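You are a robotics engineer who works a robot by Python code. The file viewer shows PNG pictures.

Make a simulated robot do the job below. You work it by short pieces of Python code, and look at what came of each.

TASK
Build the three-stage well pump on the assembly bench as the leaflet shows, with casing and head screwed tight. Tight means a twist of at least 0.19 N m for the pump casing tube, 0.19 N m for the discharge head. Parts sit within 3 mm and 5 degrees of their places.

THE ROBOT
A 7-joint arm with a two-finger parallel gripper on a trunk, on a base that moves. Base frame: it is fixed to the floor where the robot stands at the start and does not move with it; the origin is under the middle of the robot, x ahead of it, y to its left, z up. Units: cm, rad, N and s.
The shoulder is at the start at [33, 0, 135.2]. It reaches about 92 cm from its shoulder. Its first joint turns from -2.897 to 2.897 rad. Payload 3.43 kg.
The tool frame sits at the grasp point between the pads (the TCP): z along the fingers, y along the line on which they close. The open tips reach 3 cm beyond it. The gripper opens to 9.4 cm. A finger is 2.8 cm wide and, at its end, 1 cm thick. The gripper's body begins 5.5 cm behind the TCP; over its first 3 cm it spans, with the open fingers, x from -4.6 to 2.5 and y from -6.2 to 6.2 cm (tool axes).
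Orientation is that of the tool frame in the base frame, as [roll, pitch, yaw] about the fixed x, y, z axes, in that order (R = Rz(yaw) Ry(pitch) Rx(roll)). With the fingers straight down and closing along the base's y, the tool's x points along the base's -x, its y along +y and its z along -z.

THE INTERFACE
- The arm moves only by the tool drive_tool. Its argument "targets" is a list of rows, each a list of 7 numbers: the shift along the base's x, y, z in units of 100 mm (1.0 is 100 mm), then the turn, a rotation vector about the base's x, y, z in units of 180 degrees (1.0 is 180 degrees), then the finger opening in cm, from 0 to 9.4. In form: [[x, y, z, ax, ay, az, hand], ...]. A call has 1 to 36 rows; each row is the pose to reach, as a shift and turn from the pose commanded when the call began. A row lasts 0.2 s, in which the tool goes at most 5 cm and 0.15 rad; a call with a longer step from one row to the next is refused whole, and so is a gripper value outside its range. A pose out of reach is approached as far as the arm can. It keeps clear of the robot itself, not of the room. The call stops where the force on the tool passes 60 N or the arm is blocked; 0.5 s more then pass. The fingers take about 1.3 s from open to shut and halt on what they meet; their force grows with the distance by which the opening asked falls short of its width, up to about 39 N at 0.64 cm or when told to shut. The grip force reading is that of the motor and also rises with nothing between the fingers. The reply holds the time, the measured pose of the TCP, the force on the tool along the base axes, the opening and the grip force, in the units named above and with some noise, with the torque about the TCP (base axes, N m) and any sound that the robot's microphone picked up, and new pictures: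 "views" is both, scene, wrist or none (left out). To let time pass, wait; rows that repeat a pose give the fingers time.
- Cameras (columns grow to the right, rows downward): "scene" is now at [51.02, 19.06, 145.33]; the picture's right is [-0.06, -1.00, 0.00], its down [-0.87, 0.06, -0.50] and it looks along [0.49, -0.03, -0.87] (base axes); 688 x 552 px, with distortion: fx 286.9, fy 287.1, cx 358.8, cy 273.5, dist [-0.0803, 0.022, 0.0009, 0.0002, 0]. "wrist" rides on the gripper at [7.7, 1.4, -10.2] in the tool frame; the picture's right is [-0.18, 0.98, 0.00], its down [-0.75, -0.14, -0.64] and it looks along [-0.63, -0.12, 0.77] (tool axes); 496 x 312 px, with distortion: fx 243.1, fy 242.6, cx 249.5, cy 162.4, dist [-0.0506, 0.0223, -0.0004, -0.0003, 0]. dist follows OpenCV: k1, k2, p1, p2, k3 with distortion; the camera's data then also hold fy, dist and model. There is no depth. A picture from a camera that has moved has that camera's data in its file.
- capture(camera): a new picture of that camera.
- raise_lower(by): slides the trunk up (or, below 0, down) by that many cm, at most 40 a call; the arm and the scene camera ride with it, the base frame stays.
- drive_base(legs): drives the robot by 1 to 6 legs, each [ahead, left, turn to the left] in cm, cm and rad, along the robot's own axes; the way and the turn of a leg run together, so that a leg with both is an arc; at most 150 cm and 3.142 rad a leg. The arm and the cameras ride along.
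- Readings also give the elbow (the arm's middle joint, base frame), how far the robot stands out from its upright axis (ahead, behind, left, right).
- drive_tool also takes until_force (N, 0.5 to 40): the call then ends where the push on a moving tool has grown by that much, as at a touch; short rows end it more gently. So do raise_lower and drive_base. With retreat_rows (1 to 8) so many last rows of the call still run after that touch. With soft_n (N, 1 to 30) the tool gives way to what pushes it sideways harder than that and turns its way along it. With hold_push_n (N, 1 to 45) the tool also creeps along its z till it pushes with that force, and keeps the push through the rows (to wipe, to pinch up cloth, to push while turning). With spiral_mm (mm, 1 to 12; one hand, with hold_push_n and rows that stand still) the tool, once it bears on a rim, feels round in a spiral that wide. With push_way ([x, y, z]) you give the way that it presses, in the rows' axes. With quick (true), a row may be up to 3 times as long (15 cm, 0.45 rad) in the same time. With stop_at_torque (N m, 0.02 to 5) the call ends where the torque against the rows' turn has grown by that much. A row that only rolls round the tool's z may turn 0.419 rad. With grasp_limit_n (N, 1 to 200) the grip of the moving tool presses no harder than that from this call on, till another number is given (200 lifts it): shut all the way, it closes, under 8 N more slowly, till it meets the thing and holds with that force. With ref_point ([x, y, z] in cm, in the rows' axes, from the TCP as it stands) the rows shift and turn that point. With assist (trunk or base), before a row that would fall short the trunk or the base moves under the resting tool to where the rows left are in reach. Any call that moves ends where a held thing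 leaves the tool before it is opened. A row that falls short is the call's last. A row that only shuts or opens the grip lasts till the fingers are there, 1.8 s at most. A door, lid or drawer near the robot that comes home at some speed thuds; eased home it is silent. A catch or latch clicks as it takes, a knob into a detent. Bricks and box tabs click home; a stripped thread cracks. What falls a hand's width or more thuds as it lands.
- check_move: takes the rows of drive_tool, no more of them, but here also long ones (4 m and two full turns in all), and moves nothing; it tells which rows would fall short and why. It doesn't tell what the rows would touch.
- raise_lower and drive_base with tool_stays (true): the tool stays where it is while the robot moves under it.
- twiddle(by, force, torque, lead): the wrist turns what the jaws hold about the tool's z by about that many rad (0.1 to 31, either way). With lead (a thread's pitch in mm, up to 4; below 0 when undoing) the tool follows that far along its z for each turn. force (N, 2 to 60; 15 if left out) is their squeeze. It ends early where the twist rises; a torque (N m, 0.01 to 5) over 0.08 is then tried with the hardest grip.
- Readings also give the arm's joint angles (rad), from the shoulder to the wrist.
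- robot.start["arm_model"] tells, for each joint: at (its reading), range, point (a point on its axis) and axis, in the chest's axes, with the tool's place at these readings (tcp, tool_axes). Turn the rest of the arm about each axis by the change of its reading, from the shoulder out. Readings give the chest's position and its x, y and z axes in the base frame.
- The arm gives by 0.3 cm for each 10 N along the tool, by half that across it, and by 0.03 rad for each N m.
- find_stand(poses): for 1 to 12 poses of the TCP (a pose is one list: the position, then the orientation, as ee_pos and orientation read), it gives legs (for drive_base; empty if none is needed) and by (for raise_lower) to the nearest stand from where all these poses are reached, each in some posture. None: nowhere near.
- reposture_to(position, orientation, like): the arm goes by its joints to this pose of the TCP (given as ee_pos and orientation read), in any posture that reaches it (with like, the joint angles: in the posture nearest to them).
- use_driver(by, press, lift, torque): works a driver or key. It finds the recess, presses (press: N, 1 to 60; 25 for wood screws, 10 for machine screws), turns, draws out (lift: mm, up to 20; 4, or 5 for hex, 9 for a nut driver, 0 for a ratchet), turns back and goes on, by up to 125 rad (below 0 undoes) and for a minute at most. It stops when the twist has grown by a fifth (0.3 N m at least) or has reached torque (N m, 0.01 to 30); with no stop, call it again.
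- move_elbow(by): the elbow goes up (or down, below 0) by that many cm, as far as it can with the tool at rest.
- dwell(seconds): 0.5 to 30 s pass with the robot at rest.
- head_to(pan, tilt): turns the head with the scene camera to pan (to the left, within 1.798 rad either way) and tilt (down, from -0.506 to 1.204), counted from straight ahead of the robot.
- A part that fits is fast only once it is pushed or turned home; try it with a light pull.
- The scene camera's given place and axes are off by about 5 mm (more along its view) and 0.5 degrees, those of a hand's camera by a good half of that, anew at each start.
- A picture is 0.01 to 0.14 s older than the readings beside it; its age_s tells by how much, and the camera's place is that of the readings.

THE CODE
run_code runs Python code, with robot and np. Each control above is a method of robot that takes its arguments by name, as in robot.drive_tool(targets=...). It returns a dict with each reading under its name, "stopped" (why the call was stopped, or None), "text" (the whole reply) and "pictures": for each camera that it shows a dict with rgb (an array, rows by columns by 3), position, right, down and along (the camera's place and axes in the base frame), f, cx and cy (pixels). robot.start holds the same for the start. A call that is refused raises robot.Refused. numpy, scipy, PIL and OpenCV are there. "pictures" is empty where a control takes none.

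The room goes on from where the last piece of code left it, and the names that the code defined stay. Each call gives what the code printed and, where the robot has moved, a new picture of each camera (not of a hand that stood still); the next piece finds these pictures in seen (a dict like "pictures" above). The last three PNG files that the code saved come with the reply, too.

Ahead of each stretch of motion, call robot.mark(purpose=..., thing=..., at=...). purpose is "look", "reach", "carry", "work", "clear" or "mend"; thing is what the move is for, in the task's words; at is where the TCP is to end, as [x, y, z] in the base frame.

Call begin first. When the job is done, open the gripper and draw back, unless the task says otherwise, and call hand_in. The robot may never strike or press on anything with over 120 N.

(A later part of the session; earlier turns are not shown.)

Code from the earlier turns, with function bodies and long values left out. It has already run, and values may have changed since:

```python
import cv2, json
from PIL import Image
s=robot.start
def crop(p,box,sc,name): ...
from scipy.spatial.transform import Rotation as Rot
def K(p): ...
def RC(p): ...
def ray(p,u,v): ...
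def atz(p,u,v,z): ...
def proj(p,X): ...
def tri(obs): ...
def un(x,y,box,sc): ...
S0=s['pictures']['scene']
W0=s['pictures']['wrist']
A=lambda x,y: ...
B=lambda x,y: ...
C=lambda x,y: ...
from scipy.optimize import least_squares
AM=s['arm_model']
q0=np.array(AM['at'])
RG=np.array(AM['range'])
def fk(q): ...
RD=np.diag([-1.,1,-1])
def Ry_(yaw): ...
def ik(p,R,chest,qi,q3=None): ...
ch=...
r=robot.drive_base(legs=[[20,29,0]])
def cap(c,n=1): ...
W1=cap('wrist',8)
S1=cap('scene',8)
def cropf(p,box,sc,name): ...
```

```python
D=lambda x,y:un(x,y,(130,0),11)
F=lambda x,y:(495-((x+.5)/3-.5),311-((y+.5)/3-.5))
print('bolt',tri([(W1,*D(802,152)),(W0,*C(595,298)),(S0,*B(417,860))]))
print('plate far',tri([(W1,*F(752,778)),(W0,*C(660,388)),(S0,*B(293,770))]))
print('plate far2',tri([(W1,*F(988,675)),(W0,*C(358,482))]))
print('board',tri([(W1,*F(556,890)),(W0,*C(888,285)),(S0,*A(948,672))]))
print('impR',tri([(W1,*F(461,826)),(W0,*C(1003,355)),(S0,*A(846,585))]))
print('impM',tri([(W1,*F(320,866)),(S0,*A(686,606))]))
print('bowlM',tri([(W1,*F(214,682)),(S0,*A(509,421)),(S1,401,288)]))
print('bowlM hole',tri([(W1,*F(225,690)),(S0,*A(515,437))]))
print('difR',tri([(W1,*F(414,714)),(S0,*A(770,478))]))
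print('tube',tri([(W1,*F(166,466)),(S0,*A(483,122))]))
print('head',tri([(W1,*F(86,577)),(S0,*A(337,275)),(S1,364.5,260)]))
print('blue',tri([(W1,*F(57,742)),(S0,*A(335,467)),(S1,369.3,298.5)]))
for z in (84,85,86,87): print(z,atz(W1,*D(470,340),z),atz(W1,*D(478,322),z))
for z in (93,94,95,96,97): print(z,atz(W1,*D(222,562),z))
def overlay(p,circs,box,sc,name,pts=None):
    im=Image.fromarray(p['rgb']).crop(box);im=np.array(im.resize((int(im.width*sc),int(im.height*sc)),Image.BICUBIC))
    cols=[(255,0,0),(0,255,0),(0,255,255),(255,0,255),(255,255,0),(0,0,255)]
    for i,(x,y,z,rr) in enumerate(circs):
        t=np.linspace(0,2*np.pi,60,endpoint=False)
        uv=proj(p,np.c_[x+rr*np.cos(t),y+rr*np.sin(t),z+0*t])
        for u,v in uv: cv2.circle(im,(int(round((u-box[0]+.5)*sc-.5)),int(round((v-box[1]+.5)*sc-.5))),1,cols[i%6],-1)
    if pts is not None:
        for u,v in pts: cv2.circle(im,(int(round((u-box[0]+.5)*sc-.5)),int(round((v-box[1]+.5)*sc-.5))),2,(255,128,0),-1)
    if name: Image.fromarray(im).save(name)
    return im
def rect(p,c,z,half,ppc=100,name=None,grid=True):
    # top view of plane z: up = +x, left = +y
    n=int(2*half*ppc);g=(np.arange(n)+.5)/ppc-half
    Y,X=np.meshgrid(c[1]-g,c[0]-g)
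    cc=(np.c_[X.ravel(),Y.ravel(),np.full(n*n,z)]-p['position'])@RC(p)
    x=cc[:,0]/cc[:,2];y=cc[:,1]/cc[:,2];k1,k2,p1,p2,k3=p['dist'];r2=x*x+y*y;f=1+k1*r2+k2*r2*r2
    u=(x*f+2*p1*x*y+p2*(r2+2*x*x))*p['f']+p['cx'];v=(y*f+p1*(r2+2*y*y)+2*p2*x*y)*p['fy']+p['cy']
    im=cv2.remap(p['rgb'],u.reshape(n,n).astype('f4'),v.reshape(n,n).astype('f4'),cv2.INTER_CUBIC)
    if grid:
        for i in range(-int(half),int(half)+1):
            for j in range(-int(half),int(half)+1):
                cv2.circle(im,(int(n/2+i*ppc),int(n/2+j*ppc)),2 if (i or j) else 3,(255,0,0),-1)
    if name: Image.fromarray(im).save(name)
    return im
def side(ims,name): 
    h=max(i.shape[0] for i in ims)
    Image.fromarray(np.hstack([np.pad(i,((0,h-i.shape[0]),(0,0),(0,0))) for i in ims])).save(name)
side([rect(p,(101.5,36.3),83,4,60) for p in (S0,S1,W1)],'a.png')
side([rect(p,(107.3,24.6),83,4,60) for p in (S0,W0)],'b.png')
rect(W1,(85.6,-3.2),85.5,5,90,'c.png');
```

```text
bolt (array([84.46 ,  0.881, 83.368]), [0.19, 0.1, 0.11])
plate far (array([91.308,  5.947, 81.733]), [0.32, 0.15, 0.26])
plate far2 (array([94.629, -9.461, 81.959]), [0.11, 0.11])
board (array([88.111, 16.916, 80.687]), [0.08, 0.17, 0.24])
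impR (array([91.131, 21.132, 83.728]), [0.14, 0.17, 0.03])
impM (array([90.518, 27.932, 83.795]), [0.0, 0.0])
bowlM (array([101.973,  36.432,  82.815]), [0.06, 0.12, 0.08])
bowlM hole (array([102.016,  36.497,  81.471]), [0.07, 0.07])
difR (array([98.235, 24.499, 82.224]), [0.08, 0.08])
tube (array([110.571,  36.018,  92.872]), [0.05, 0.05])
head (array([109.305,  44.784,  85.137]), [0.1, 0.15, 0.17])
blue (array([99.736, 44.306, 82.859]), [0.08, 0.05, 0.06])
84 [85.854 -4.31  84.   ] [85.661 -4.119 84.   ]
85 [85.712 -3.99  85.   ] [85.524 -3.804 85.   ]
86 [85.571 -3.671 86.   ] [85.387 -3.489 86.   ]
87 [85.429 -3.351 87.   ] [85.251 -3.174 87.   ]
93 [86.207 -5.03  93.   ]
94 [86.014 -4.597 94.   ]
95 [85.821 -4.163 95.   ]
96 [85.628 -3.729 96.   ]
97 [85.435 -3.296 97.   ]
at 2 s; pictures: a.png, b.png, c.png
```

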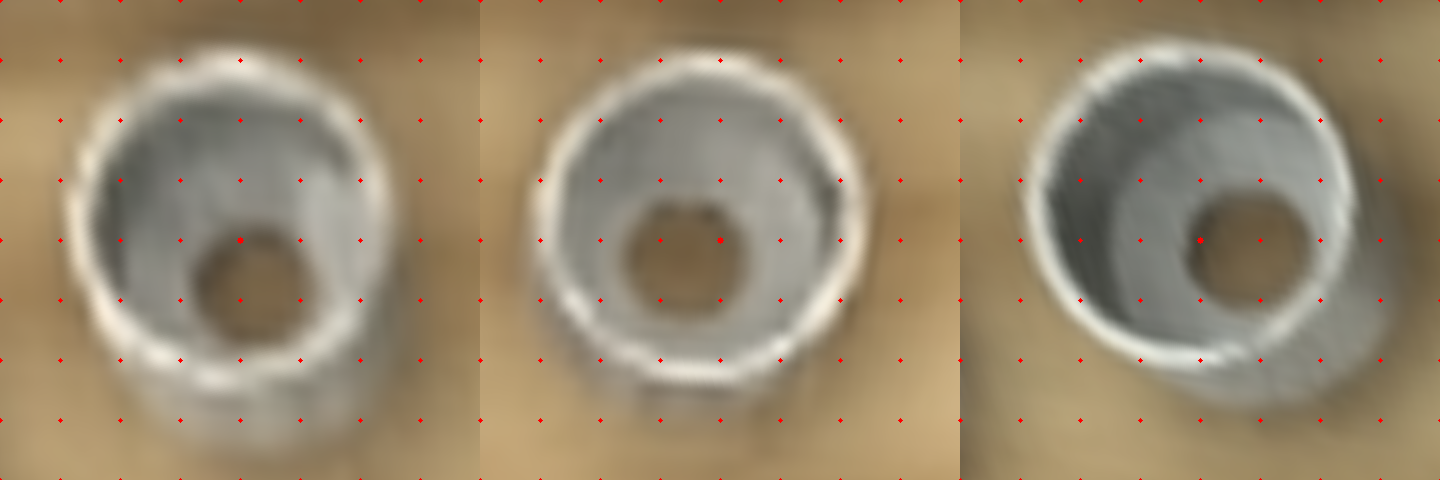

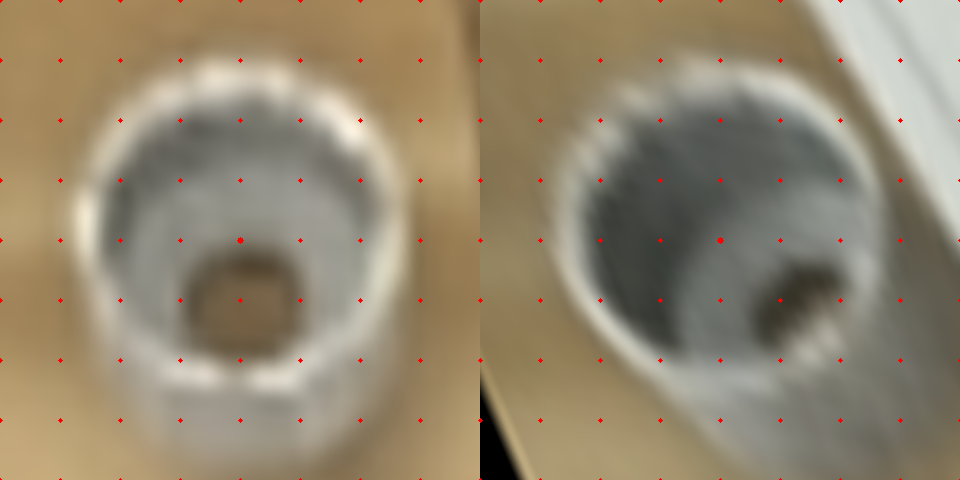

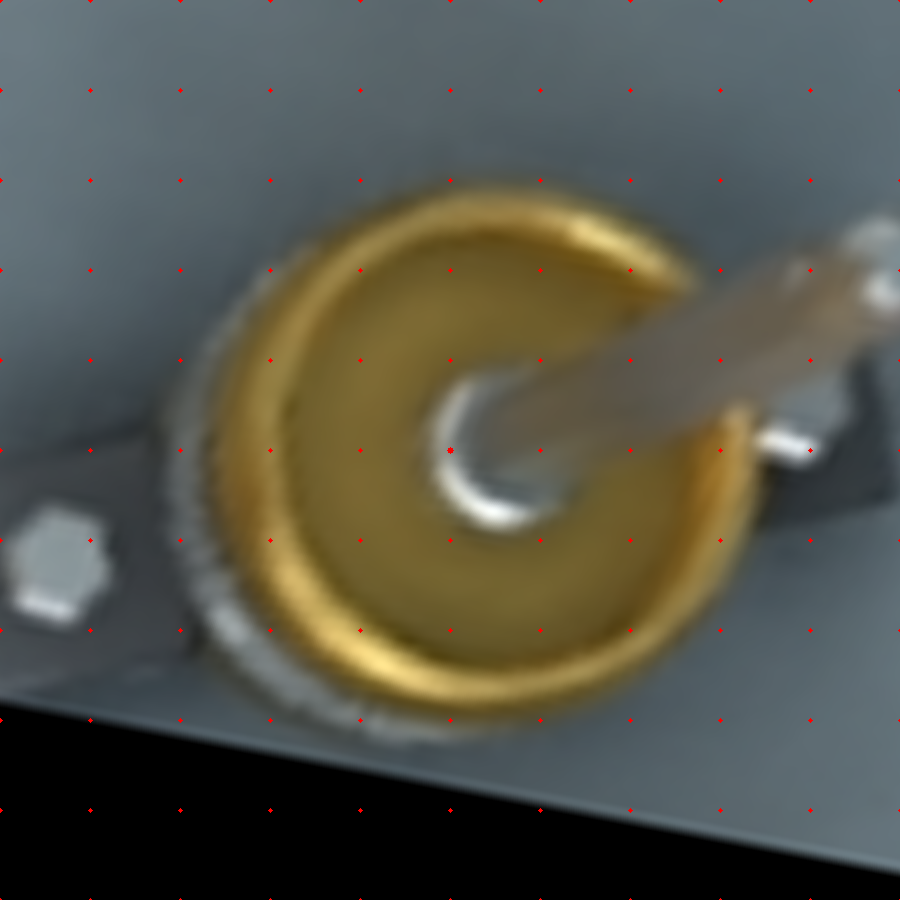

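```python
ch=np.array([53.33,29.27,135.21]);qa=np.array(r['joint angles'])
for P in ([104,25,97],[98,30,100],[101,53,96]):
  for q3 in (-1.3,-.6):
    q,c=ik(np.array(P),RD,ch,np.array([.6,1.2,q3,1.8,1.3,-1.8,1.3]),q3);print(P,q3,q,round(c,3),fk(q)[2][3]+ch)
    for t in np.linspace(0,1,6):
        p,R,pts=fk(qa+(q-qa)*t);print('   ',p+ch,np.degrees(Rot.from_matrix(R@RD.T).as_rotvec()).round(0),pts[3]+ch)
print(robot.check_move(targets=[[1.6,1.77,-1.7,0,0,0,7.5],[1.95,1.73,-3.0,0,0,0,7.5]]))
```

```text
[104, 25, 97] -1.3 [ 0.844  0.76  -1.3    1.784  0.781 -1.911  0.68 ] 0.0 [ 73.462  12.021 109.044]
    [ 87.738   7.119 114.32 ] [-0. -0. -0.] [ 88.053  38.897 125.761]
    [ 95.804  -2.469 128.089] [-21. -27. -13.] [ 88.685  31.081 123.624]
    [104.261  -1.068 138.596] [-30. -46. -10.] [ 87.338  24.269 120.861]
    [112.678   7.717 135.843] [-24. -48.   0.] [ 84.238  18.648 117.343]
    [114.632  17.258 118.886] [-11. -31.   5.] [ 79.521  14.451 113.26 ]
    [104.  25.  97.] [-0.  0. -0.] [ 73.462  12.021 109.044]
[104, 25, 97] -0.6 [ 0.605  0.554 -0.886  1.709  0.473 -2.007  0.425] 1.968 [ 72.681  19.392 104.957]
    [ 87.738   7.119 114.32 ] [-0. -0. -0.] [ 88.053  38.897 125.761]
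    [ 94.826  -0.901 123.407] [-18. -19. -11.] [ 87.999  32.465 121.969]
    [102.596  -0.941 129.281] [-25. -33. -10.] [ 86.231  26.992 117.899]
    [109.737   5.237 125.96 ] [-22. -35.  -4.] [ 82.921  22.784 113.541]
    [111.742  14.428 113.024] [-11. -24.   1.] [ 78.28   20.151 109.103]
    [104.731  24.938  96.165] [ 1. -1. -0.] [ 72.681  19.392 104.957]
[98, 30, 100] -1.3 [ 0.915  0.762 -1.434  2.063  0.858 -2.007  0.924] 0.236 [ 72.096  10.949 108.757]
    [ 87.738   7.119 114.32 ] [-0. -0. -0.] [ 88.053  38.897 125.761]
    [ 94.51   -2.616 129.448] [-22. -30. -18.] [ 88.731  30.656 123.705]
    [101.86   -0.197 141.445] [-29. -52. -15.] [ 87.247  23.5   120.935]
    [109.724  10.481 139.149] [-22. -55.  -3.] [ 83.852  17.628 117.314]
    [110.778  21.609 121.612] [ -9. -35.   4.] [ 78.69   13.311 113.083]
    [98.118 30.002 99.99 ] [ 0. -0.  0.] [ 72.096  10.949 108.757]
[98, 30, 100] -0.6 [ 0.897  0.741 -1.396  2.039  0.843 -2.007  0.892] 8.386 [ 72.109  11.627 108.31 ]
    [ 87.738   7.119 114.32 ] [-0. -0. -0.] [ 88.053  38.897 125.761]
    [ 94.562  -2.543 128.98 ] [-22. -29. -17.] [ 88.672  30.753 123.537]
    [102.013  -0.366 140.509] [-29. -51. -15.] [ 87.152  23.701 120.633]
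    [109.859   9.976 138.161] [-22. -54.  -3.] [ 83.743  17.956 116.923]
    [110.969  21.131 121.05 ] [ -9. -34.   3.] [ 78.61   13.801 112.648]
    [98.736 30.012 99.88 ] [ 1. -0.  0.] [ 72.109  11.627 108.31 ]
[101, 53, 96] -1.3 [ 0.25   0.809 -1.3    1.673  0.807 -1.837  1.207] 0.0 [ 80.878  25.964 110.364]
    [ 87.738   7.119 114.32 ] [-0. -0. -0.] [ 88.053  38.897 125.761]
    [100.085   2.752 128.37 ] [-19. -29. -12.] [ 88.329  35.294 123.97 ]
    [111.335  11.96  139.165] [-19. -52.  -8.] [ 87.831  32.463 121.538]
    [118.24   30.058 136.317] [ -7. -54.   3.] [ 86.512  30.121 118.312]
    [115.709  46.466 118.82 ] [  4. -33.   7.] [ 84.229  27.998 114.453]
    [101.  53.  96.] [ 0.  0. -0.] [ 80.878  25.964 110.364]
[101, 53, 96] -0.6 [-0.128  0.553 -0.65   1.585  0.359 -2.007  0.862] 0.127 [ 74.868  34.325 105.247]
    [ 87.738   7.119 114.32 ] [-0. -0. -0.] [ 88.053  38.897 125.761]
    [ 98.277   5.219 121.547] [-14. -18.  -9.] [ 87.134  37.379 121.83 ]
    [108.425  12.215 125.839] [-15. -32.  -8.] [ 85.468  36.281 117.737]
    [114.612  25.988 122.51 ] [ -8. -34.  -3.] [ 82.936  35.487 113.483]
    [112.854  41.406 111.088] [ -0. -22.   1.] [ 79.419  34.869 109.225]
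    [101.199  53.099  95.718] [ 0. -0.  0.] [ 74.868  34.325 105.247]
{'stopped': None, 'text': 'every row is in reach', 'every row is in reach': '', 'pictures': {}}
at 2 s; pictures: scene, wrist
```

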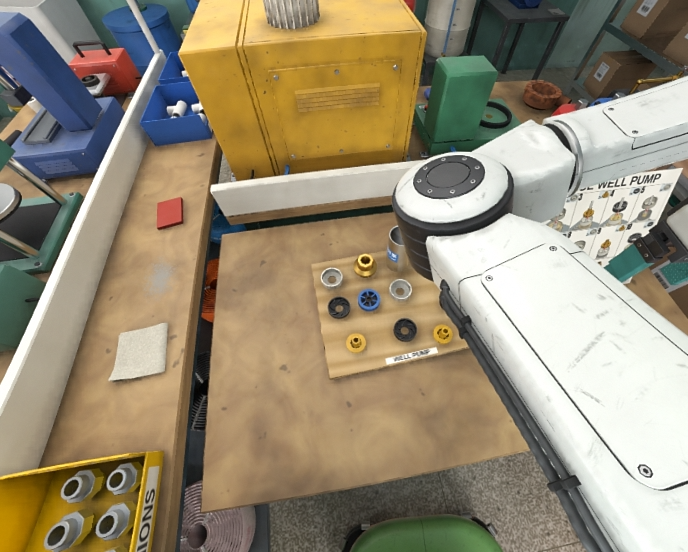

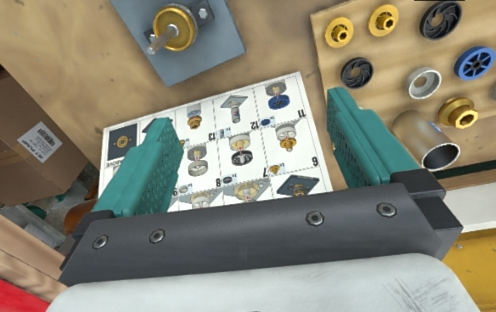

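```python
def state(n=4):
    rs=[robot.capture(camera='wrist') for _ in range(n)]
    P=np.mean([x['ee_pos'] for x in rs],0);R=Rot.from_euler('xyz',[x['orientation'] for x in rs]).mean().as_matrix()
    ps=[x['pictures']['wrist'] for x in rs]
    p=dict(ps[0]);p['rgb']=np.clip(np.mean([x['rgb'] for x in ps],0)+.5,0,255).astype(np.uint8)
    for k in ('position','right','down','along'): p[k]=np.mean([x[k] for x in ps],0)
    p['P']=P;p['R']=R;p['F']=np.mean([x['wrist_force'] for x in rs],0);p['M']=np.mean([x['moment'] for x in rs],0);p['open']=np.mean([x['opening'] for x in rs]);p['q']=np.mean([x['joint angles'] for x in rs],0)
    p['sd']=np.std([x['ee_pos'] for x in rs],0)
    return p
def show(p): print('P',p['P'],'rot(deg)',np.degrees(Rot.from_matrix(p['R']@RD.T).as_rotvec()),'F',p['F'],'M',p['M'],'open',round(p['open'],2),'q',p['q'])
st=state(8);show(st);print(st['sd'])
W1=st
CMD={'p':st['P'].copy(),'R':st['R'].copy(),'h':9.4}
def brief(r):
    print('t',r['time_s'],'stop',r['stopped'],'pos',r['ee_pos'],'ori',r['orientation'],'F',r['wrist_force'],'M',r['moment'],'open',r['opening'],'gf',r['gripper_force'])
    known=('time_s','ee_pos','orientation','wrist_force','moment','opening','gripper_force','joint angles','elbow','trunk travel','robot x','stands out','chest','head pan')
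    for l in r['text'].split('\n'):
        if not l.startswith(known): print('   >',l)
def send(poses,**kw):
    rows=[list((np.array(p)-CMD['p'])/10)+list(Rot.from_matrix(R@CMD['R'].T).as_rotvec()/np.pi)+[float(h)] for p,R,h in poses]
    r=robot.drive_tool(targets=[[float(v) for v in x] for x in rows],**kw)
    CMD['h']=poses[-1][2]
    if r['stopped'] or 'hold_push_n' in kw or 'soft_n' in kw:
        CMD['p']=np.array(r['ee_pos']);CMD['R']=Rot.from_euler('xyz',r['orientation']).as_matrix()
    else:
        CMD['p']=np.array(poses[-1][0],float);CMD['R']=poses[-1][1]
    brief(r);return r
def path(wps,R1=None,h=None,step=4.2,blend=4,hspan=(0,1),rspan=(0,1),p0=None,R0=None,h0=None):
    p0=CMD['p'] if p0 is None else np.array(p0,float);R0=CMD['R'] if R0 is None else R0;h0=CMD['h'] if h0 is None else h0
    R1=R0 if R1 is None else R1;h=h0 if h is None else h
    W=[p0]+[np.array(w,float) for w in wps];pts=[W[0]]
    for i in range(1,len(W)-1):
        a,b,c=W[i-1],W[i],W[i+1];la=np.linalg.norm(b-a);lc=np.linalg.norm(c-b)
        d=min(blend,la/2,lc/2);u=b+(a-b)/la*d;v=b+(c-b)/lc*d
        pts+=[(1-t)**2*u+2*t*(1-t)*b+t*t*v for t in np.linspace(0,1,12)]
    pts=np.array(pts+[W[-1]]);L=np.r_[0,np.cumsum(np.linalg.norm(np.diff(pts,axis=0),axis=1)+1e-9)]
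    rv=Rot.from_matrix(R1@R0.T).as_rotvec();ang=np.linalg.norm(rv)
    for n in range(1,200):
        w=np.minimum(1,np.minimum(np.arange(1,n+1)/2.5,np.arange(n,0,-1)/3.));f=np.cumsum(w)/w.sum()
        fr=np.clip((f-rspan[0])/(rspan[1]-rspan[0]),0,1)
        if np.diff(np.r_[0,f]).max()*L[-1]<=step and np.diff(np.r_[0,fr]).max()*ang<=.14: break
    fh=np.clip((f-hspan[0])/(hspan[1]-hspan[0]),0,1)
    return [(np.array([np.interp(a*L[-1],L,pts[:,k]) for k in range(3)]),Rot.from_rotvec(rv*b).as_matrix()@R0,h0+(h-h0)*c) for a,b,c in zip(f,fr,fh)]
robot.mark(purpose="reach",thing="first stage bowl",at=[107.5,24.6,84.4])
r=send(path([[97,23.5,102],[105.5,24.6,92]],RD,7.6,blend=10))
W2=state(6);show(W2)
side([rect(W2,(107.5,24.6),82.9,4,100)],'a.png')
```

```text
Traceback (most recent call last):
  File "code9", line 12, in <module>
    st=state(8);show(st);print(st['sd'])
  File "code9", line 4, in state
    P=np.mean([x['ee_pos'] for x in rs],0);R=Rot.from_euler('xyz',[x['orientation'] for x in rs]).mean().as_matrix()
               ~^^^^^^^^^^
KeyError: 'ee_pos'
at 2 s; pictures: none, as the robot has not moved
```

```python
for i in range(3):
    x=robot.capture(camera='wrist');p=x['pictures']['wrist'];print(x.keys(),p['position'],repr(p['right'].tolist()),p['down'].tolist(),p['along'].tolist())
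print(RD.T@(W0['position']-np.array([33.07,.09,135.1])-np.array([[1,0,.0002],[0,1,0],[-.0002,0,1]])@np.array(AM['tcp'])))
print((RD.T@RC(W0)).round(4).tolist())
```

```text
dict_keys(['stopped', 'text', 'taken', 'pictures']) [ 80.12   8.65 124.55] [0.178, 0.9841, -0.0013] [0.7538, -0.1355, 0.6431] [0.6326, -0.1154, -0.7657]
dict_keys(['stopped', 'text', 'taken', 'pictures']) [ 80.12   8.65 124.55] [0.178, 0.9841, -0.0013] [0.7538, -0.1355, 0.6431] [0.6326, -0.1154, -0.7657]
dict_keys(['stopped', 'text', 'taken', 'pictures']) [ 80.12   8.65 124.55] [0.178, 0.9841, -0.0013] [0.7538, -0.1355, 0.6431] [0.6326, -0.1154, -0.7657]
[  7.736   1.34  -10.267]
[[-0.1847, -0.7534, -0.631], [0.9828, -0.142, -0.1183], [-0.0005, -0.6419, 0.7667]]
at 2 s; pictures: none, as the robot has not moved
```

```python
CT=np.array([7.736,1.36,-10.24]);RCT=Rot.from_matrix(RD.T@RC(W0)).as_matrix()
def addpose(p):
    p['R']=Rot.from_matrix(RC(p)@RCT.T).as_matrix();p['P']=p['position']-p['R']@CT;return p
def state(n=4): return addpose(cap('wrist',n))
def show(p): print('P',p['P'],'rot(deg)',np.degrees(Rot.from_matrix(p['R']@RD.T).as_euler('xyz')))
W1=state(8);show(W1);addpose(W0)
CMD={'p':W1['P'].copy(),'R':W1['R'].copy(),'h':9.4}
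LOG=[]
def brief(r):
    print('t',r['time_s'],'stop',r['stopped'],'pos',r['ee_pos'],'ori',r['orientation'],'F',r['wrist_force'],'M',r['moment'],'open',r['opening'],'gf',r['gripper_force'],'q',r['joint angles'])
    known=('time_s','ee_pos','orientation','wrist_force','moment','opening','gripper_force','joint angles','elbow','trunk travel','robot x','stands out','chest','head pan')
    for l in r['text'].split('\n'):
        if not l.startswith(known): print('   >',l)
    LOG.append(r)
def send(poses,**kw):
    rows=[list((np.array(p)-CMD['p'])/10)+list(Rot.from_matrix(R@CMD['R'].T).as_rotvec()/np.pi)+[float(h)] for p,R,h in poses]
    r=robot.drive_tool(targets=[[float(v) for v in x] for x in rows],**kw)
    CMD['h']=poses[-1][2]
    if r['stopped'] or 'hold_push_n' in kw or 'soft_n' in kw:
        z=state(1);CMD['p']=z['P'];CMD['R']=z['R']
    else:
        CMD['p']=np.array(poses[-1][0],float);CMD['R']=poses[-1][1]
    brief(r);return r
def path(wps,R1=None,h=None,step=4.2,blend=4,hspan=(0,1),rspan=(0,1),p0=None,R0=None,h0=None):
    p0=CMD['p'] if p0 is None else np.array(p0,float);R0=CMD['R'] if R0 is None else R0;h0=CMD['h'] if h0 is None else h0
    R1=R0 if R1 is None else R1;h=h0 if h is None else h
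    W=[p0]+[np.array(w,float) for w in wps];pts=[W[0]]
    for i in range(1,len(W)-1):
        a,b,c=W[i-1],W[i],W[i+1];la=np.linalg.norm(b-a);lc=np.linalg.norm(c-b)
        d=min(blend,la/2,lc/2);u=b+(a-b)/la*d;v=b+(c-b)/lc*d
        pts+=[(1-t)**2*u+2*t*(1-t)*b+t*t*v for t in np.linspace(0,1,12)]
    pts=np.array(pts+[W[-1]]);L=np.r_[0,np.cumsum(np.linalg.norm(np.diff(pts,axis=0),axis=1)+1e-9)]
    rv=Rot.from_matrix(R1@R0.T).as_rotvec();ang=np.linalg.norm(rv)
    for n in range(1,200):
        w=np.minimum(1,np.minimum(np.arange(1,n+1)/2.5,np.arange(n,0,-1)/3.));f=np.cumsum(w)/w.sum()
        fr=np.clip((f-rspan[0])/(rspan[1]-rspan[0]),0,1)
        if np.diff(np.r_[0,f]).max()*L[-1]<=step and np.diff(np.r_[0,fr]).max()*ang<=.14: break
    fh=np.clip((f-hspan[0])/(hspan[1]-hspan[0]),0,1)
    return [(np.array([np.interp(a*L[-1],L,pts[:,k]) for k in range(3)]),Rot.from_rotvec(rv*b).as_matrix()@R0,h0+(h-h0)*c) for a,b,c in zip(f,fr,fh)]
robot.mark(purpose="reach",thing="first stage bowl",at=[107.5,24.6,84.4])
r=send(path([[97,23.5,102],[105.5,24.6,92]],RD,7.6,blend=10))
W2=state(6);show(W2)
side([rect(W2,(107.5,24.6),82.9,4,100)],'a.png')
```

```text
P [ 87.876   7.323 114.321] rot(deg) [-0.115 -0.062  0.395]
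t 4.9 stop None pos [105.38, 24.51, 91.89] ori [3.136, -0.001, -3.139] F [-0.4, 0.8, -0.4] M [0.01, 0.0, -0.03] open 7.71 gf 0.2 q [-0.648, 1.157, 1.656, 1.279, -1.19, -1.384, -0.684]
   > joints allow a turn about the tool's z of: [3.665, -2.443]
P [105.371  24.656  91.838] rot(deg) [0.33  0.106 0.202]
at 5 s; pictures: scene, wrist, a.png
```

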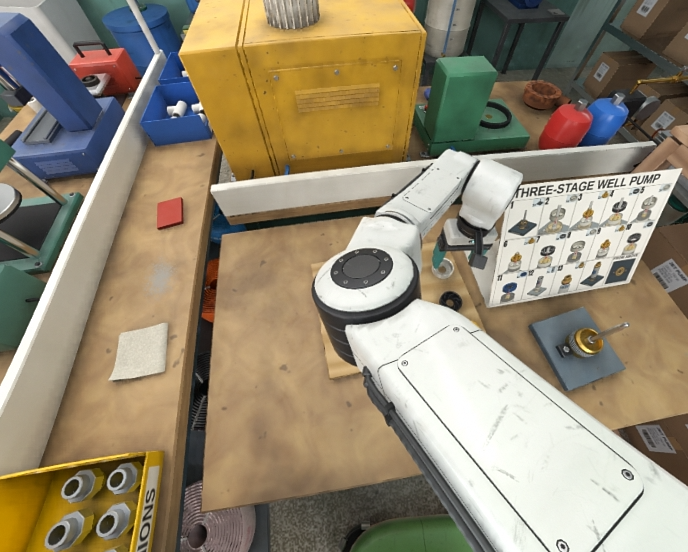

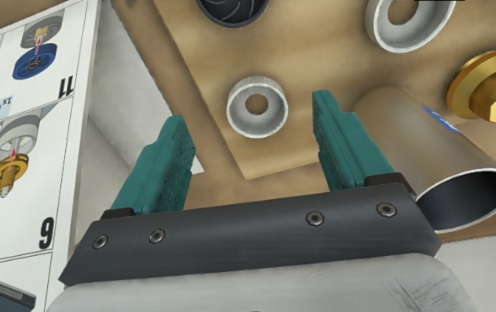

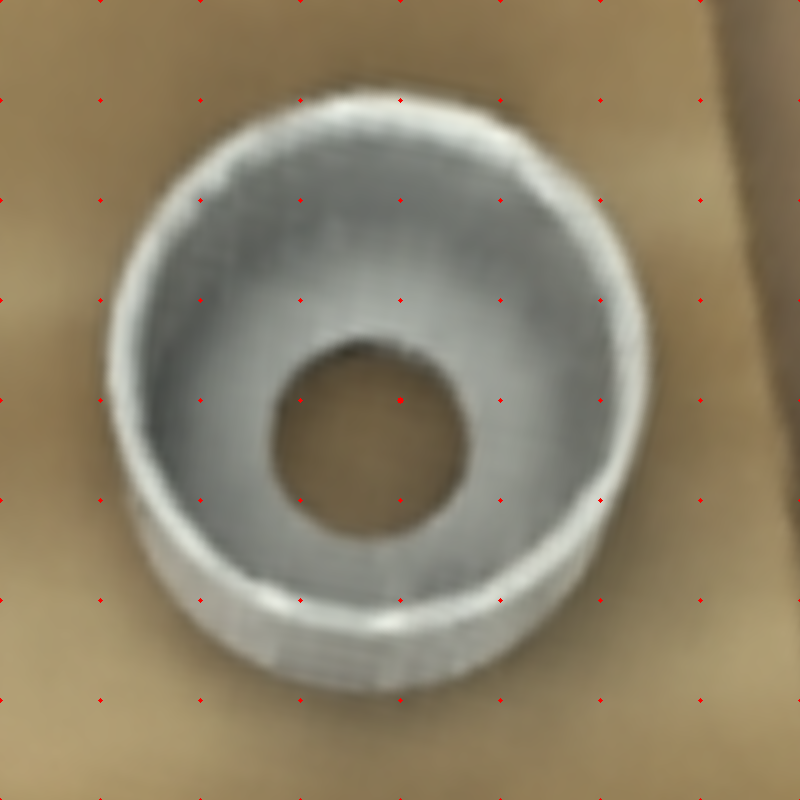

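```python
S2=cap('scene',8)
crop(S2,(480,165,688,310),6,'a.png');crop(S2,(525,300,640,395),10,'b.png')
from scipy.ndimage import map_coordinates,gaussian_filter
def chan(p,mode):
    im=p['rgb'].astype(float)
    if mode=='g': return im.mean(2)[...,None]
    if mode=='rgb': return im
    if mode=='y': return (im[...,0]-im[...,2])[...,None]
    if mode=='b': return im[...,2:3]
def edges(p,c,rr,w=.25,angs=(0,360),n=72,sign=0,mode='rgb',Rm=np.eye(3)):
    im=chan(p,mode);out=[]
    if np.ndim(angs)==1: angs=[angs]
    T=np.concatenate([np.arange(a,b,360/n) for a,b in angs])
    for t in np.radians(T):
        rs=np.linspace(rr-w,rr+w,41);uv=proj(p,np.array(c)+np.c_[rs*np.cos(t),rs*np.sin(t),0*rs]@Rm.T)
        pr=np.stack([map_coordinates(im[...,k],[uv[:,1],uv[:,0]],order=1,mode='nearest') for k in range(im.shape[2])],1)
        ppx=np.linalg.norm(uv[-1]-uv[0])/40
        g=gaussian_filter(pr,(.6/ppx,0),order=(1,0),mode='nearest')
        g=np.linalg.norm(g,axis=1) if sign==0 else sign*g.sum(1)
        i=np.argmax(g)
        if 1<i<39 and 0<uv[i,0]<p['rgb'].shape[1]-1 and 0<uv[i,1]<p['rgb'].shape[0]-1: out.append(uv[i])
    return np.array(out)
def rays(p,uv):
    x=cv2.undistortPointsIter(np.array(uv,float).reshape(-1,1,2),K(p),np.array(p['dist']),None,None,(3,100,1e-9))[:,0]
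    return np.c_[x,np.ones(len(x))]@RC(p).T
def cres(p,uv,c,rr):
    d=rays(p,uv);X=p['position']+d*((c[2]-p['position'][2])/d[:,2:3]);return np.hypot(X[:,0]-c[0],X[:,1]-c[1])-rr
def fitc(p,c,rr,fixr=False,it=2,**kw):
    c=np.array(c,float)
    for k in range(it):
        uv=edges(p,c,rr,**kw)
        if fixr: o=least_squares(lambda v:cres(p,uv,v,rr),c,loss='cauchy',f_scale=.03);c=o.x
        else: o=least_squares(lambda v:cres(p,uv,[v[0],v[1],c[2]],v[2]),[c[0],c[1],rr],loss='cauchy',f_scale=.03);c[:2]=o.x[:2];rr=o.x[2]
    return c,round(rr,3),round(float(np.median(abs(o.fun))),3),uv
obs=[]
for p,c in((W2,(107.89,24.82,82.9)),(W0,(107.5,24.6,83)),(S0,(107.5,24.6,83))):
    f=fitc(p,c,2.7,w=.35,sign=-1,mode='b',angs=(-100,100));print(f[:3]);obs.append((p,*proj(p,f[0])[0]))
print(tri(obs),tri(obs[:2]))
f=fitc(W2,(107.8,24.8,81.3),1.07,sign=1,mode='b');print('hole',f[:3])
f=fitc(W2,(107.8,24.8,81.3),2.7,fixr=False,sign=-1,mode='b',angs=(120,240));print('bottom',f[:3])
crop(W2,(215,65,300,150),10,'c.png')
```

```text
(array([107.854,  24.822,  82.9  ]), np.float64(2.701), 0.001)
(array([107.512,  24.635,  83.   ]), np.float64(2.793), 0.02)
(array([107.501,  24.608,  83.   ]), np.float64(2.807), 0.025)
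(array([107.759,  24.757,  82.828]), [0.13, 0.08, 0.15]) (array([107.826,  24.85 ,  82.807]), [0.07, 0.07])
hole (array([107.885,  24.82 ,  81.3  ]), np.float64(1.079), 0.01)
bottom (array([107.869,  24.819,  81.3  ]), np.float64(2.701), 0.003)
at 5 s; pictures: a.png, b.png, c.png
```

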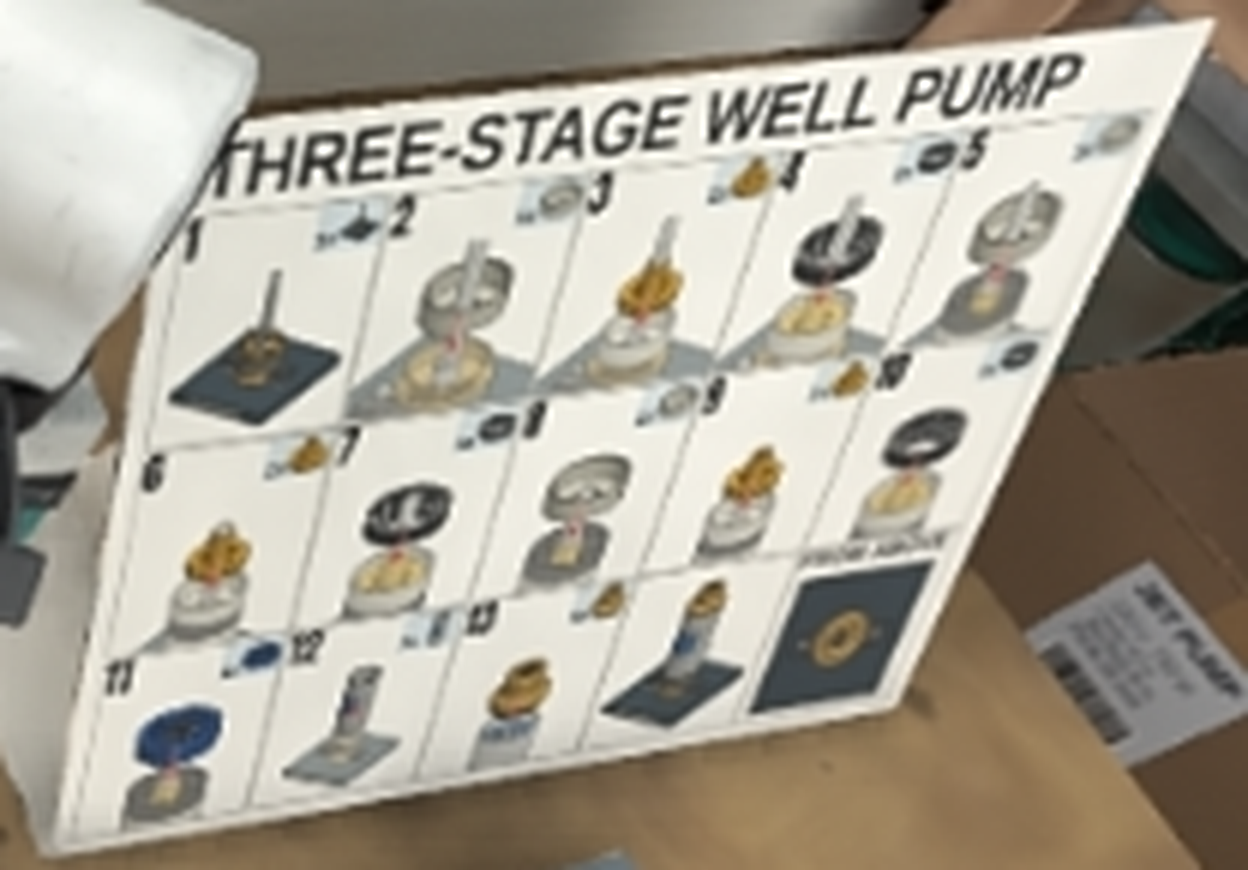

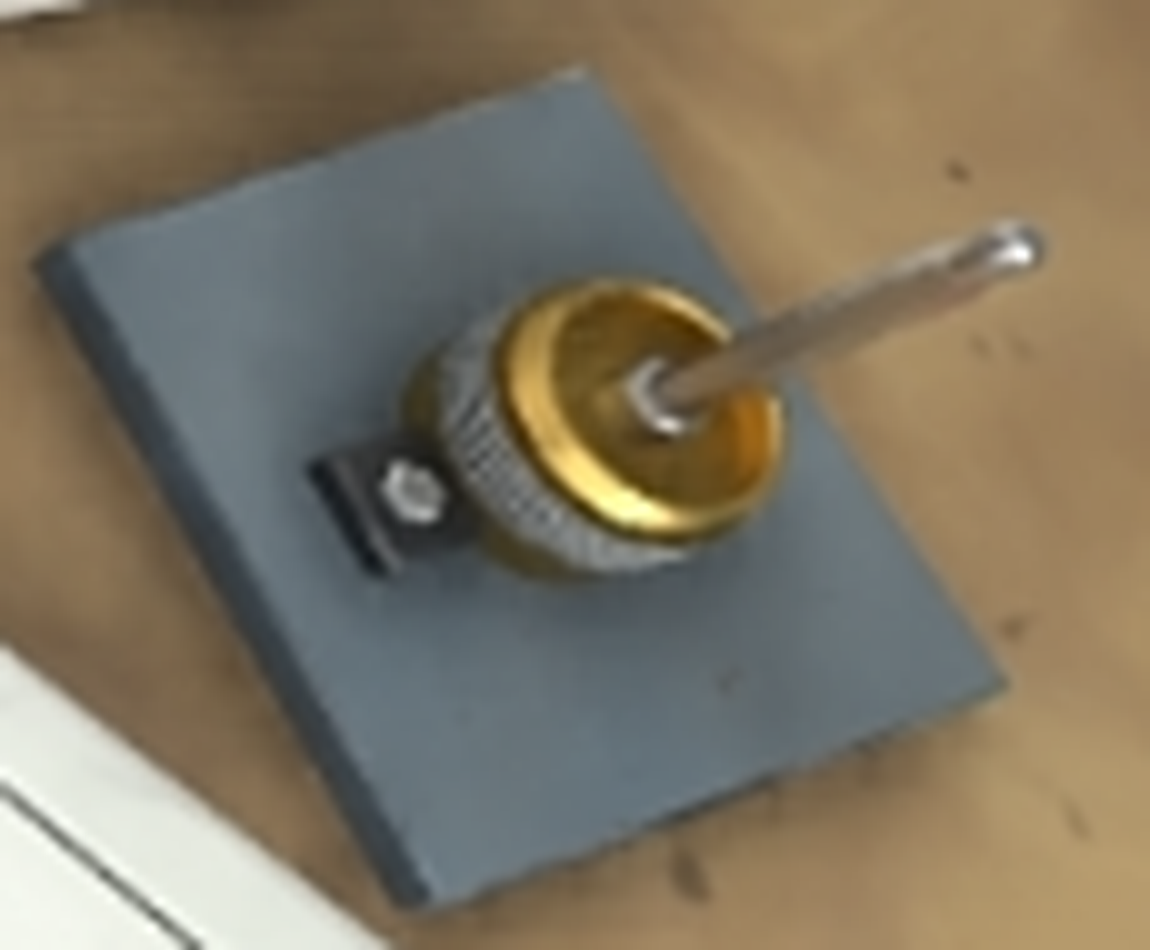

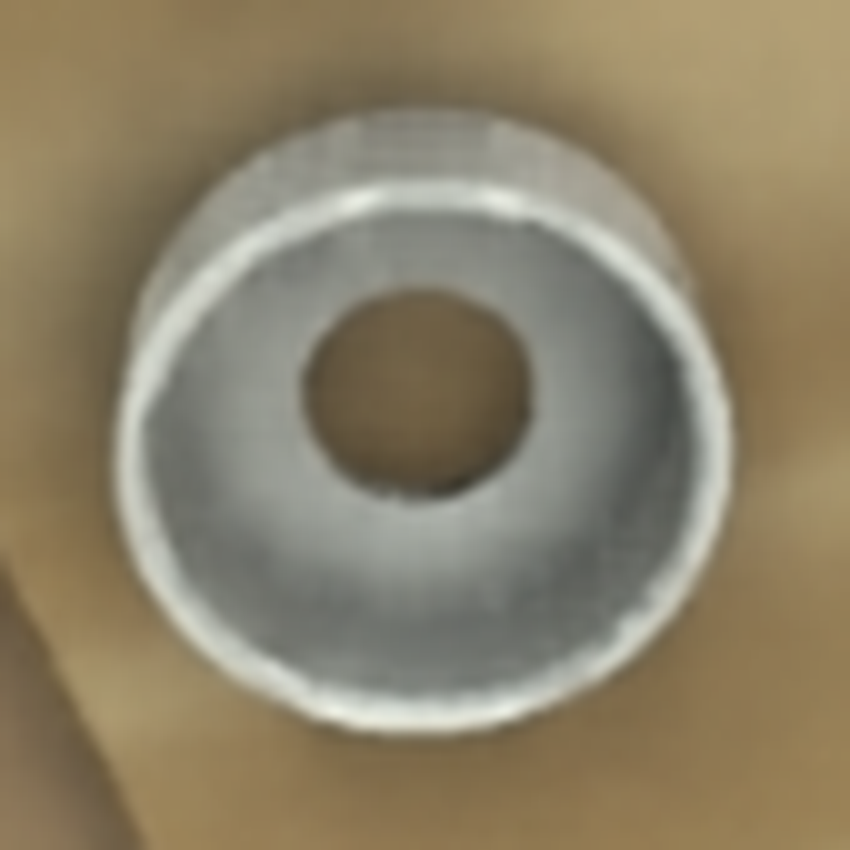

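```python
E=lambda x,y:un(x,y,(525,300),10)
print('tip',tri([(W1,*D(222,562)),(S2,*E(1020,245))]))
print('collar',tri([(W1,*D(468,340)),(S2,*E(668,392))]))
print('rim',tri([(W1,*D(470,325)),(S2,*E(662,400))]))
print('bolt',tri([(W1,*D(802,152)),(S2,*E(418,488))]))
print('plate',tri([(W1,*F(752,778)),(S2,*E(65,240))]),tri([(W1,*F(988,675)),(S2,*E(580,65))]))
def tproj(p,X): return proj(p,np.array(X)@p['R'].T+p['P'])
ims=[]
for p,o,bx in((W2,7.66,((140,100,210,190),(295,75,365,165))),(W1,9.4,((130,100,200,190),(310,75,380,165)))):
  for sg,box in zip((-1,1),bx):
    pts=tproj(p,[[x,sg*(o/2+t),3] for x in(-1.4,-.7,0,.7,1.4) for t in (0,1)]+[[x,sg*o/2,z] for x in (-1.4,1.4) for z in (2,1,0,-1)])
    ims.append(overlay(p,[],box,9,None,pts))
side(ims[:2],'a.png');side(ims[2:],'b.png')
```

```text
tip (array([85.623, -3.989, 95.427]), [0.11, 0.11])
collar (array([85.53 , -3.675, 86.078]), [0.03, 0.03])
rim (array([85.409, -3.655, 85.848]), [0.01, 0.01])
bolt (array([84.585,  0.659, 83.011]), [0.04, 0.04])
plate (array([91.623,  5.657, 81.052]), [0.09, 0.09]) (array([ 95.315, -10.217,  80.379]), [0.04, 0.04])
at 5 s; pictures: a.png, b.png
```

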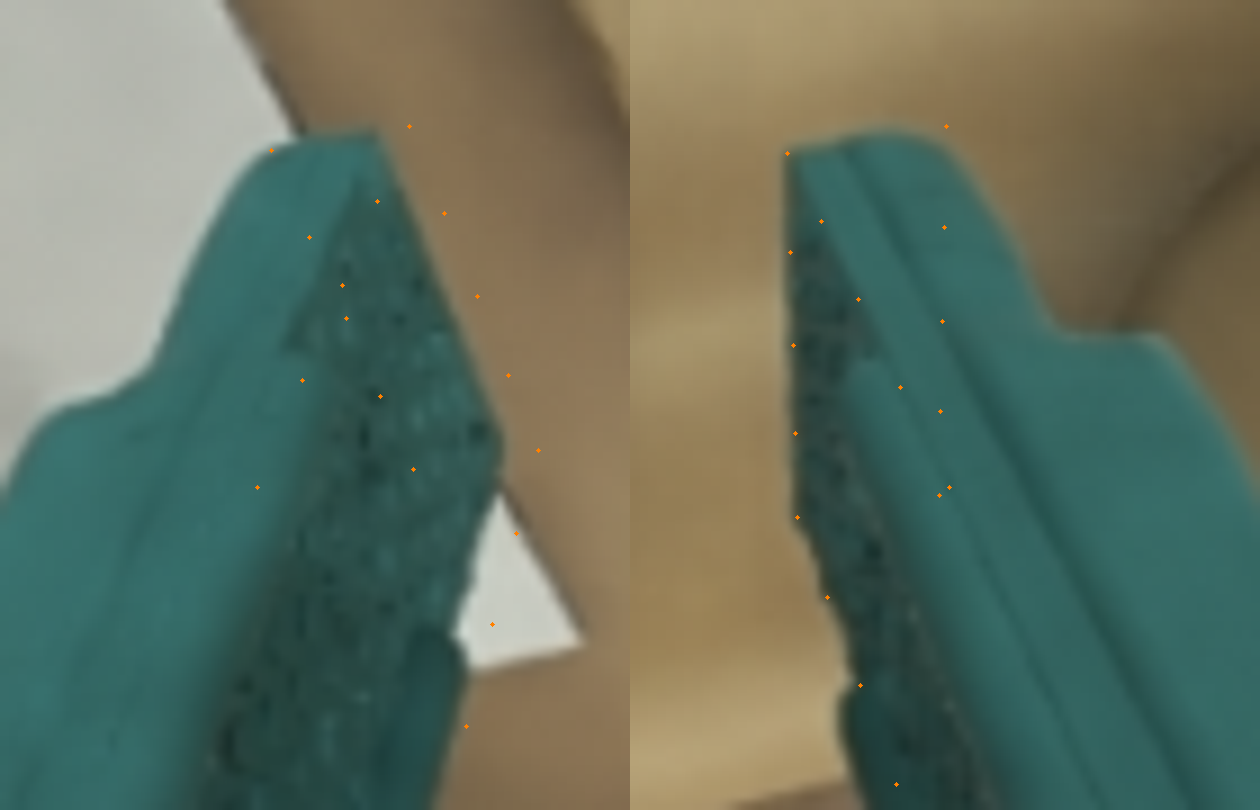

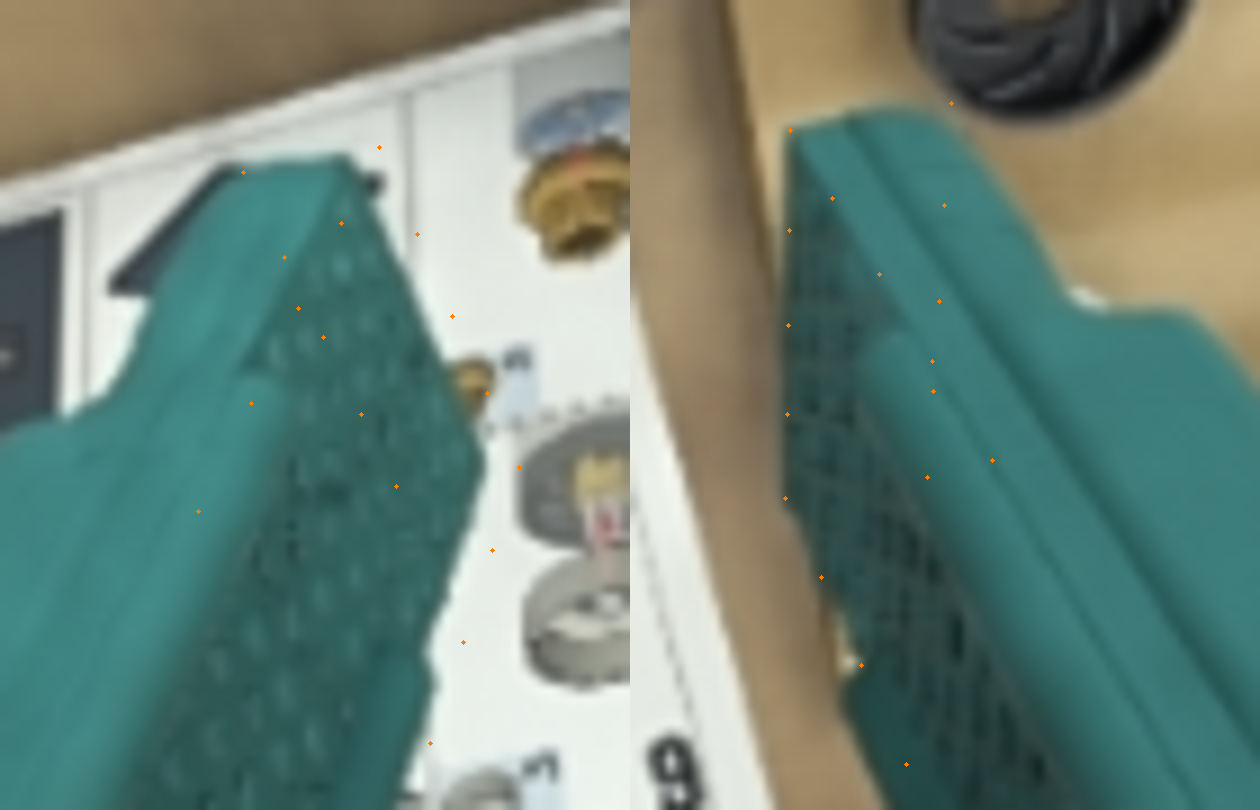

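```python
def sync(p=None):
    p=state(1) if p is None else p
    CMD['p']=p['P'].copy();CMD['R']=p['R'].copy()
def grip(h,**kw): return send([(CMD['p'],CMD['R'],h)],**kw)
sync(W2)
ps=path([[107.85,24.95,87.5],[107.85,24.95,84.5]],RD,7.2,step=3,blend=2)
r=send(ps+[(ps[-1][0],RD,0)],grasp_limit_n=20)
W3=state(6);show(W3)
crop(W3,(180,70,330,210),7,'a.png')
```

```text
t 7.6 stop None pos [107.87, 24.83, 84.55] ori [-3.137, -0.003, 3.136] F [0.0, 0.3, 1.4] M [-0.04, 0.01, -0.02] open 5.25 gf 19.1 q [-0.541, 1.068, 1.648, 0.986, -1.182, -1.241, -0.517]
   > joints allow a turn about the tool's z of: [3.491, -2.618]
P [107.889  24.906  84.58 ] rot(deg) [-0.357  0.063 -0.226]
at 8 s; pictures: scene, wrist, a.png
```

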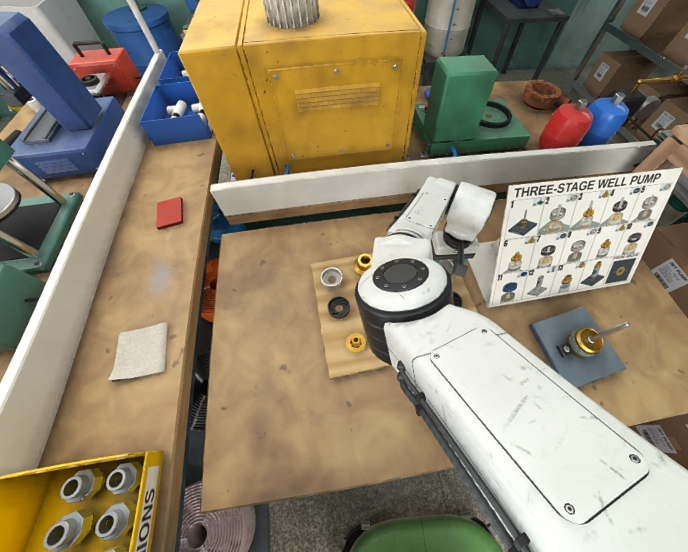

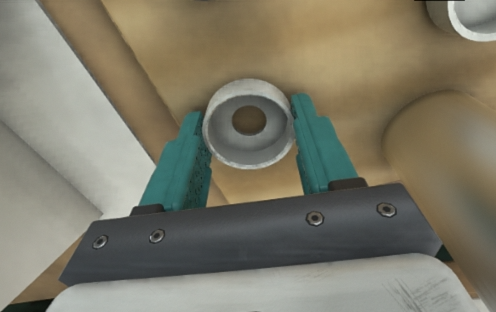

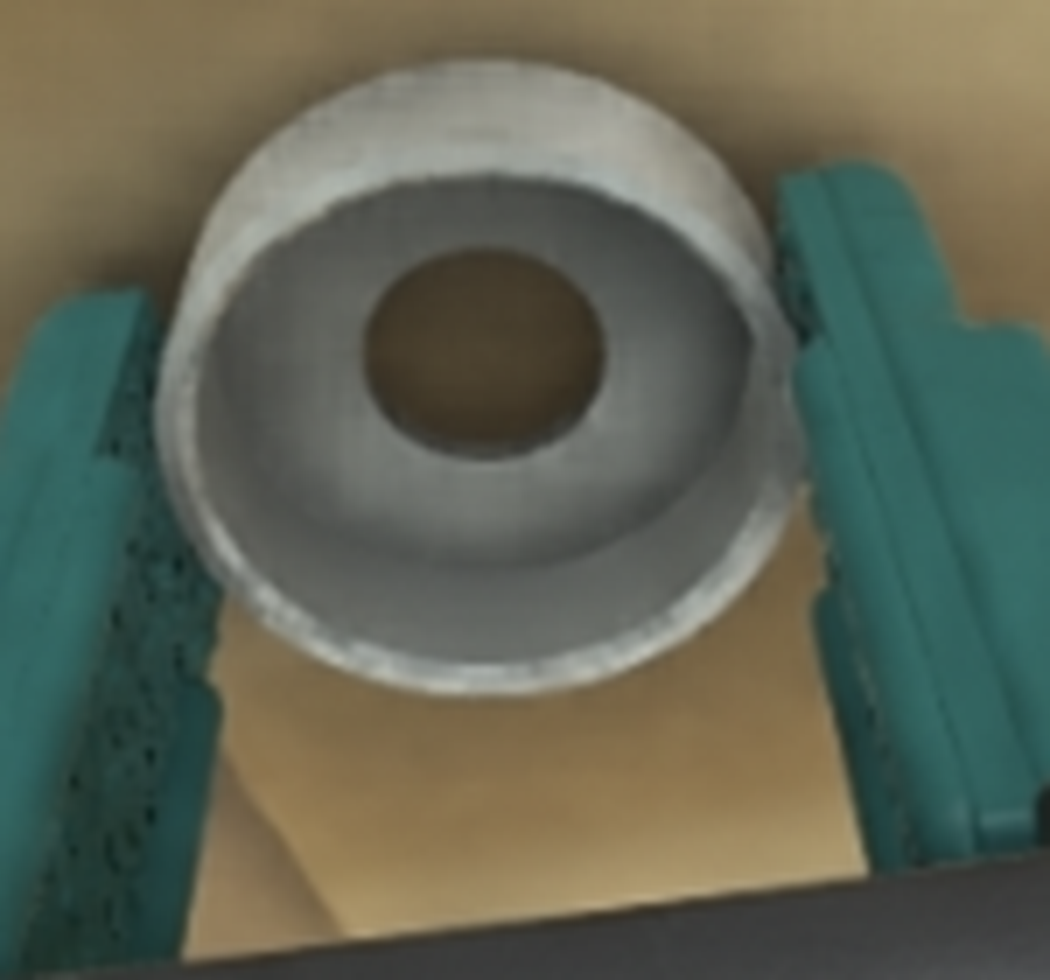

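```python
def edges(p,c,rr,w=.25,angs=(0,360),n=72,sign=0,mode='rgb',Rm=np.eye(3)):
    im=chan(p,mode);out=[]
    if np.ndim(angs)==1: angs=[angs]
    T=np.concatenate([np.arange(a,b,360/n) for a,b in angs])
    for t in np.radians(T):
        rs=np.linspace(rr-w*1.5,rr+w*1.5,61);uv=proj(p,np.array(c)+np.c_[rs*np.cos(t),rs*np.sin(t),0*rs]@Rm.T)
        pr=np.stack([map_coordinates(im[...,k],[uv[:,1],uv[:,0]],order=1,mode='nearest') for k in range(im.shape[2])],1)
        ppx=np.linalg.norm(uv[-1]-uv[0])/60
        g=gaussian_filter(pr,(.6/ppx,0),order=(1,0),mode='nearest')
        g=np.linalg.norm(g,axis=1) if sign==0 else sign*g.sum(1)
        i=10+np.argmax(g[10:51])
        if 10<i<50 and 1<uv[i,0]<p['rgb'].shape[1]-2 and 1<uv[i,1]<p['rgb'].shape[0]-2:
            d=.5*(g[i-1]-g[i+1])/(g[i-1]-2*g[i]+g[i+1]-1e-12);out.append(uv[i]+d*(uv[i+1]-uv[i]))
    return np.array(out)
def intool(p,X): return p['R'].T@(np.array(X)-p['P'])
for p in (W2,W3):
    f=fitc(p,(107.85,24.82,82.9),2.7,sign=-1,mode='b',angs=(-80,65));print('rim',f[:3],intool(p,f[0]))
    f=fitc(p,(107.85,24.8,81.3),1.07,sign=1,mode='b');print('hole',f[:3],intool(p,f[0]))
    f=fitc(p,(107.85,24.8,81.3),2.7,sign=-1,mode='b',angs=(115,240));print('bottom',f[:3],intool(p,f[0]))
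CMD['R']=W3['R'].copy()
robot.mark(purpose="carry",thing="first stage bowl",at=[85.5,-3.6,90.5])
r=send(path([[107.85,24.95,89],[97,21,99],[90,5,102.5],[87.4,-3.0,102]],RD,0,blend=7))
W4=state(6);show(W4)
crop(W4,(180,0,330,180),6,'a.png')
```

```text
rim (array([107.854,  24.822,  82.9  ]), np.float64(2.7), 0.007) [-2.5    0.106  8.934]
hole (array([107.885,  24.82 ,  81.3  ]), np.float64(1.079), 0.007) [-2.533  0.094 10.534]
bottom (array([107.86,  24.82,  81.3 ]), np.float64(2.693), 0.006) [-2.509  0.095 10.534]
rim (array([107.859,  24.758,  82.9  ]), np.float64(2.691), 0.007) [ 0.028 -0.138  1.681]
hole (array([107.875,  24.745,  81.3  ]), np.float64(1.103), 0.004) [ 0.009 -0.14   3.281]
bottom (array([107.828,  24.757,  81.3  ]), np.float64(2.708), 0.004) [ 0.057 -0.128  3.281]
t 10.8 stop None pos [87.38, -2.98, 102.13] ori [-3.138, -0.003, 3.138] F [0.1, 0.1, 0.1] M [0.0, 0.04, 0.0] open 5.25 gf 18.7 q [-0.127, 1.199, 1.532, 1.655, -1.203, -1.635, -1.496]
   > joints allow a turn about the tool's z of: [4.538, -1.745]
P [ 87.586  -2.855 102.04 ] rot(deg) [-0.173  0.032 -0.178]
at 11 s; pictures: scene, wrist, a.png
```

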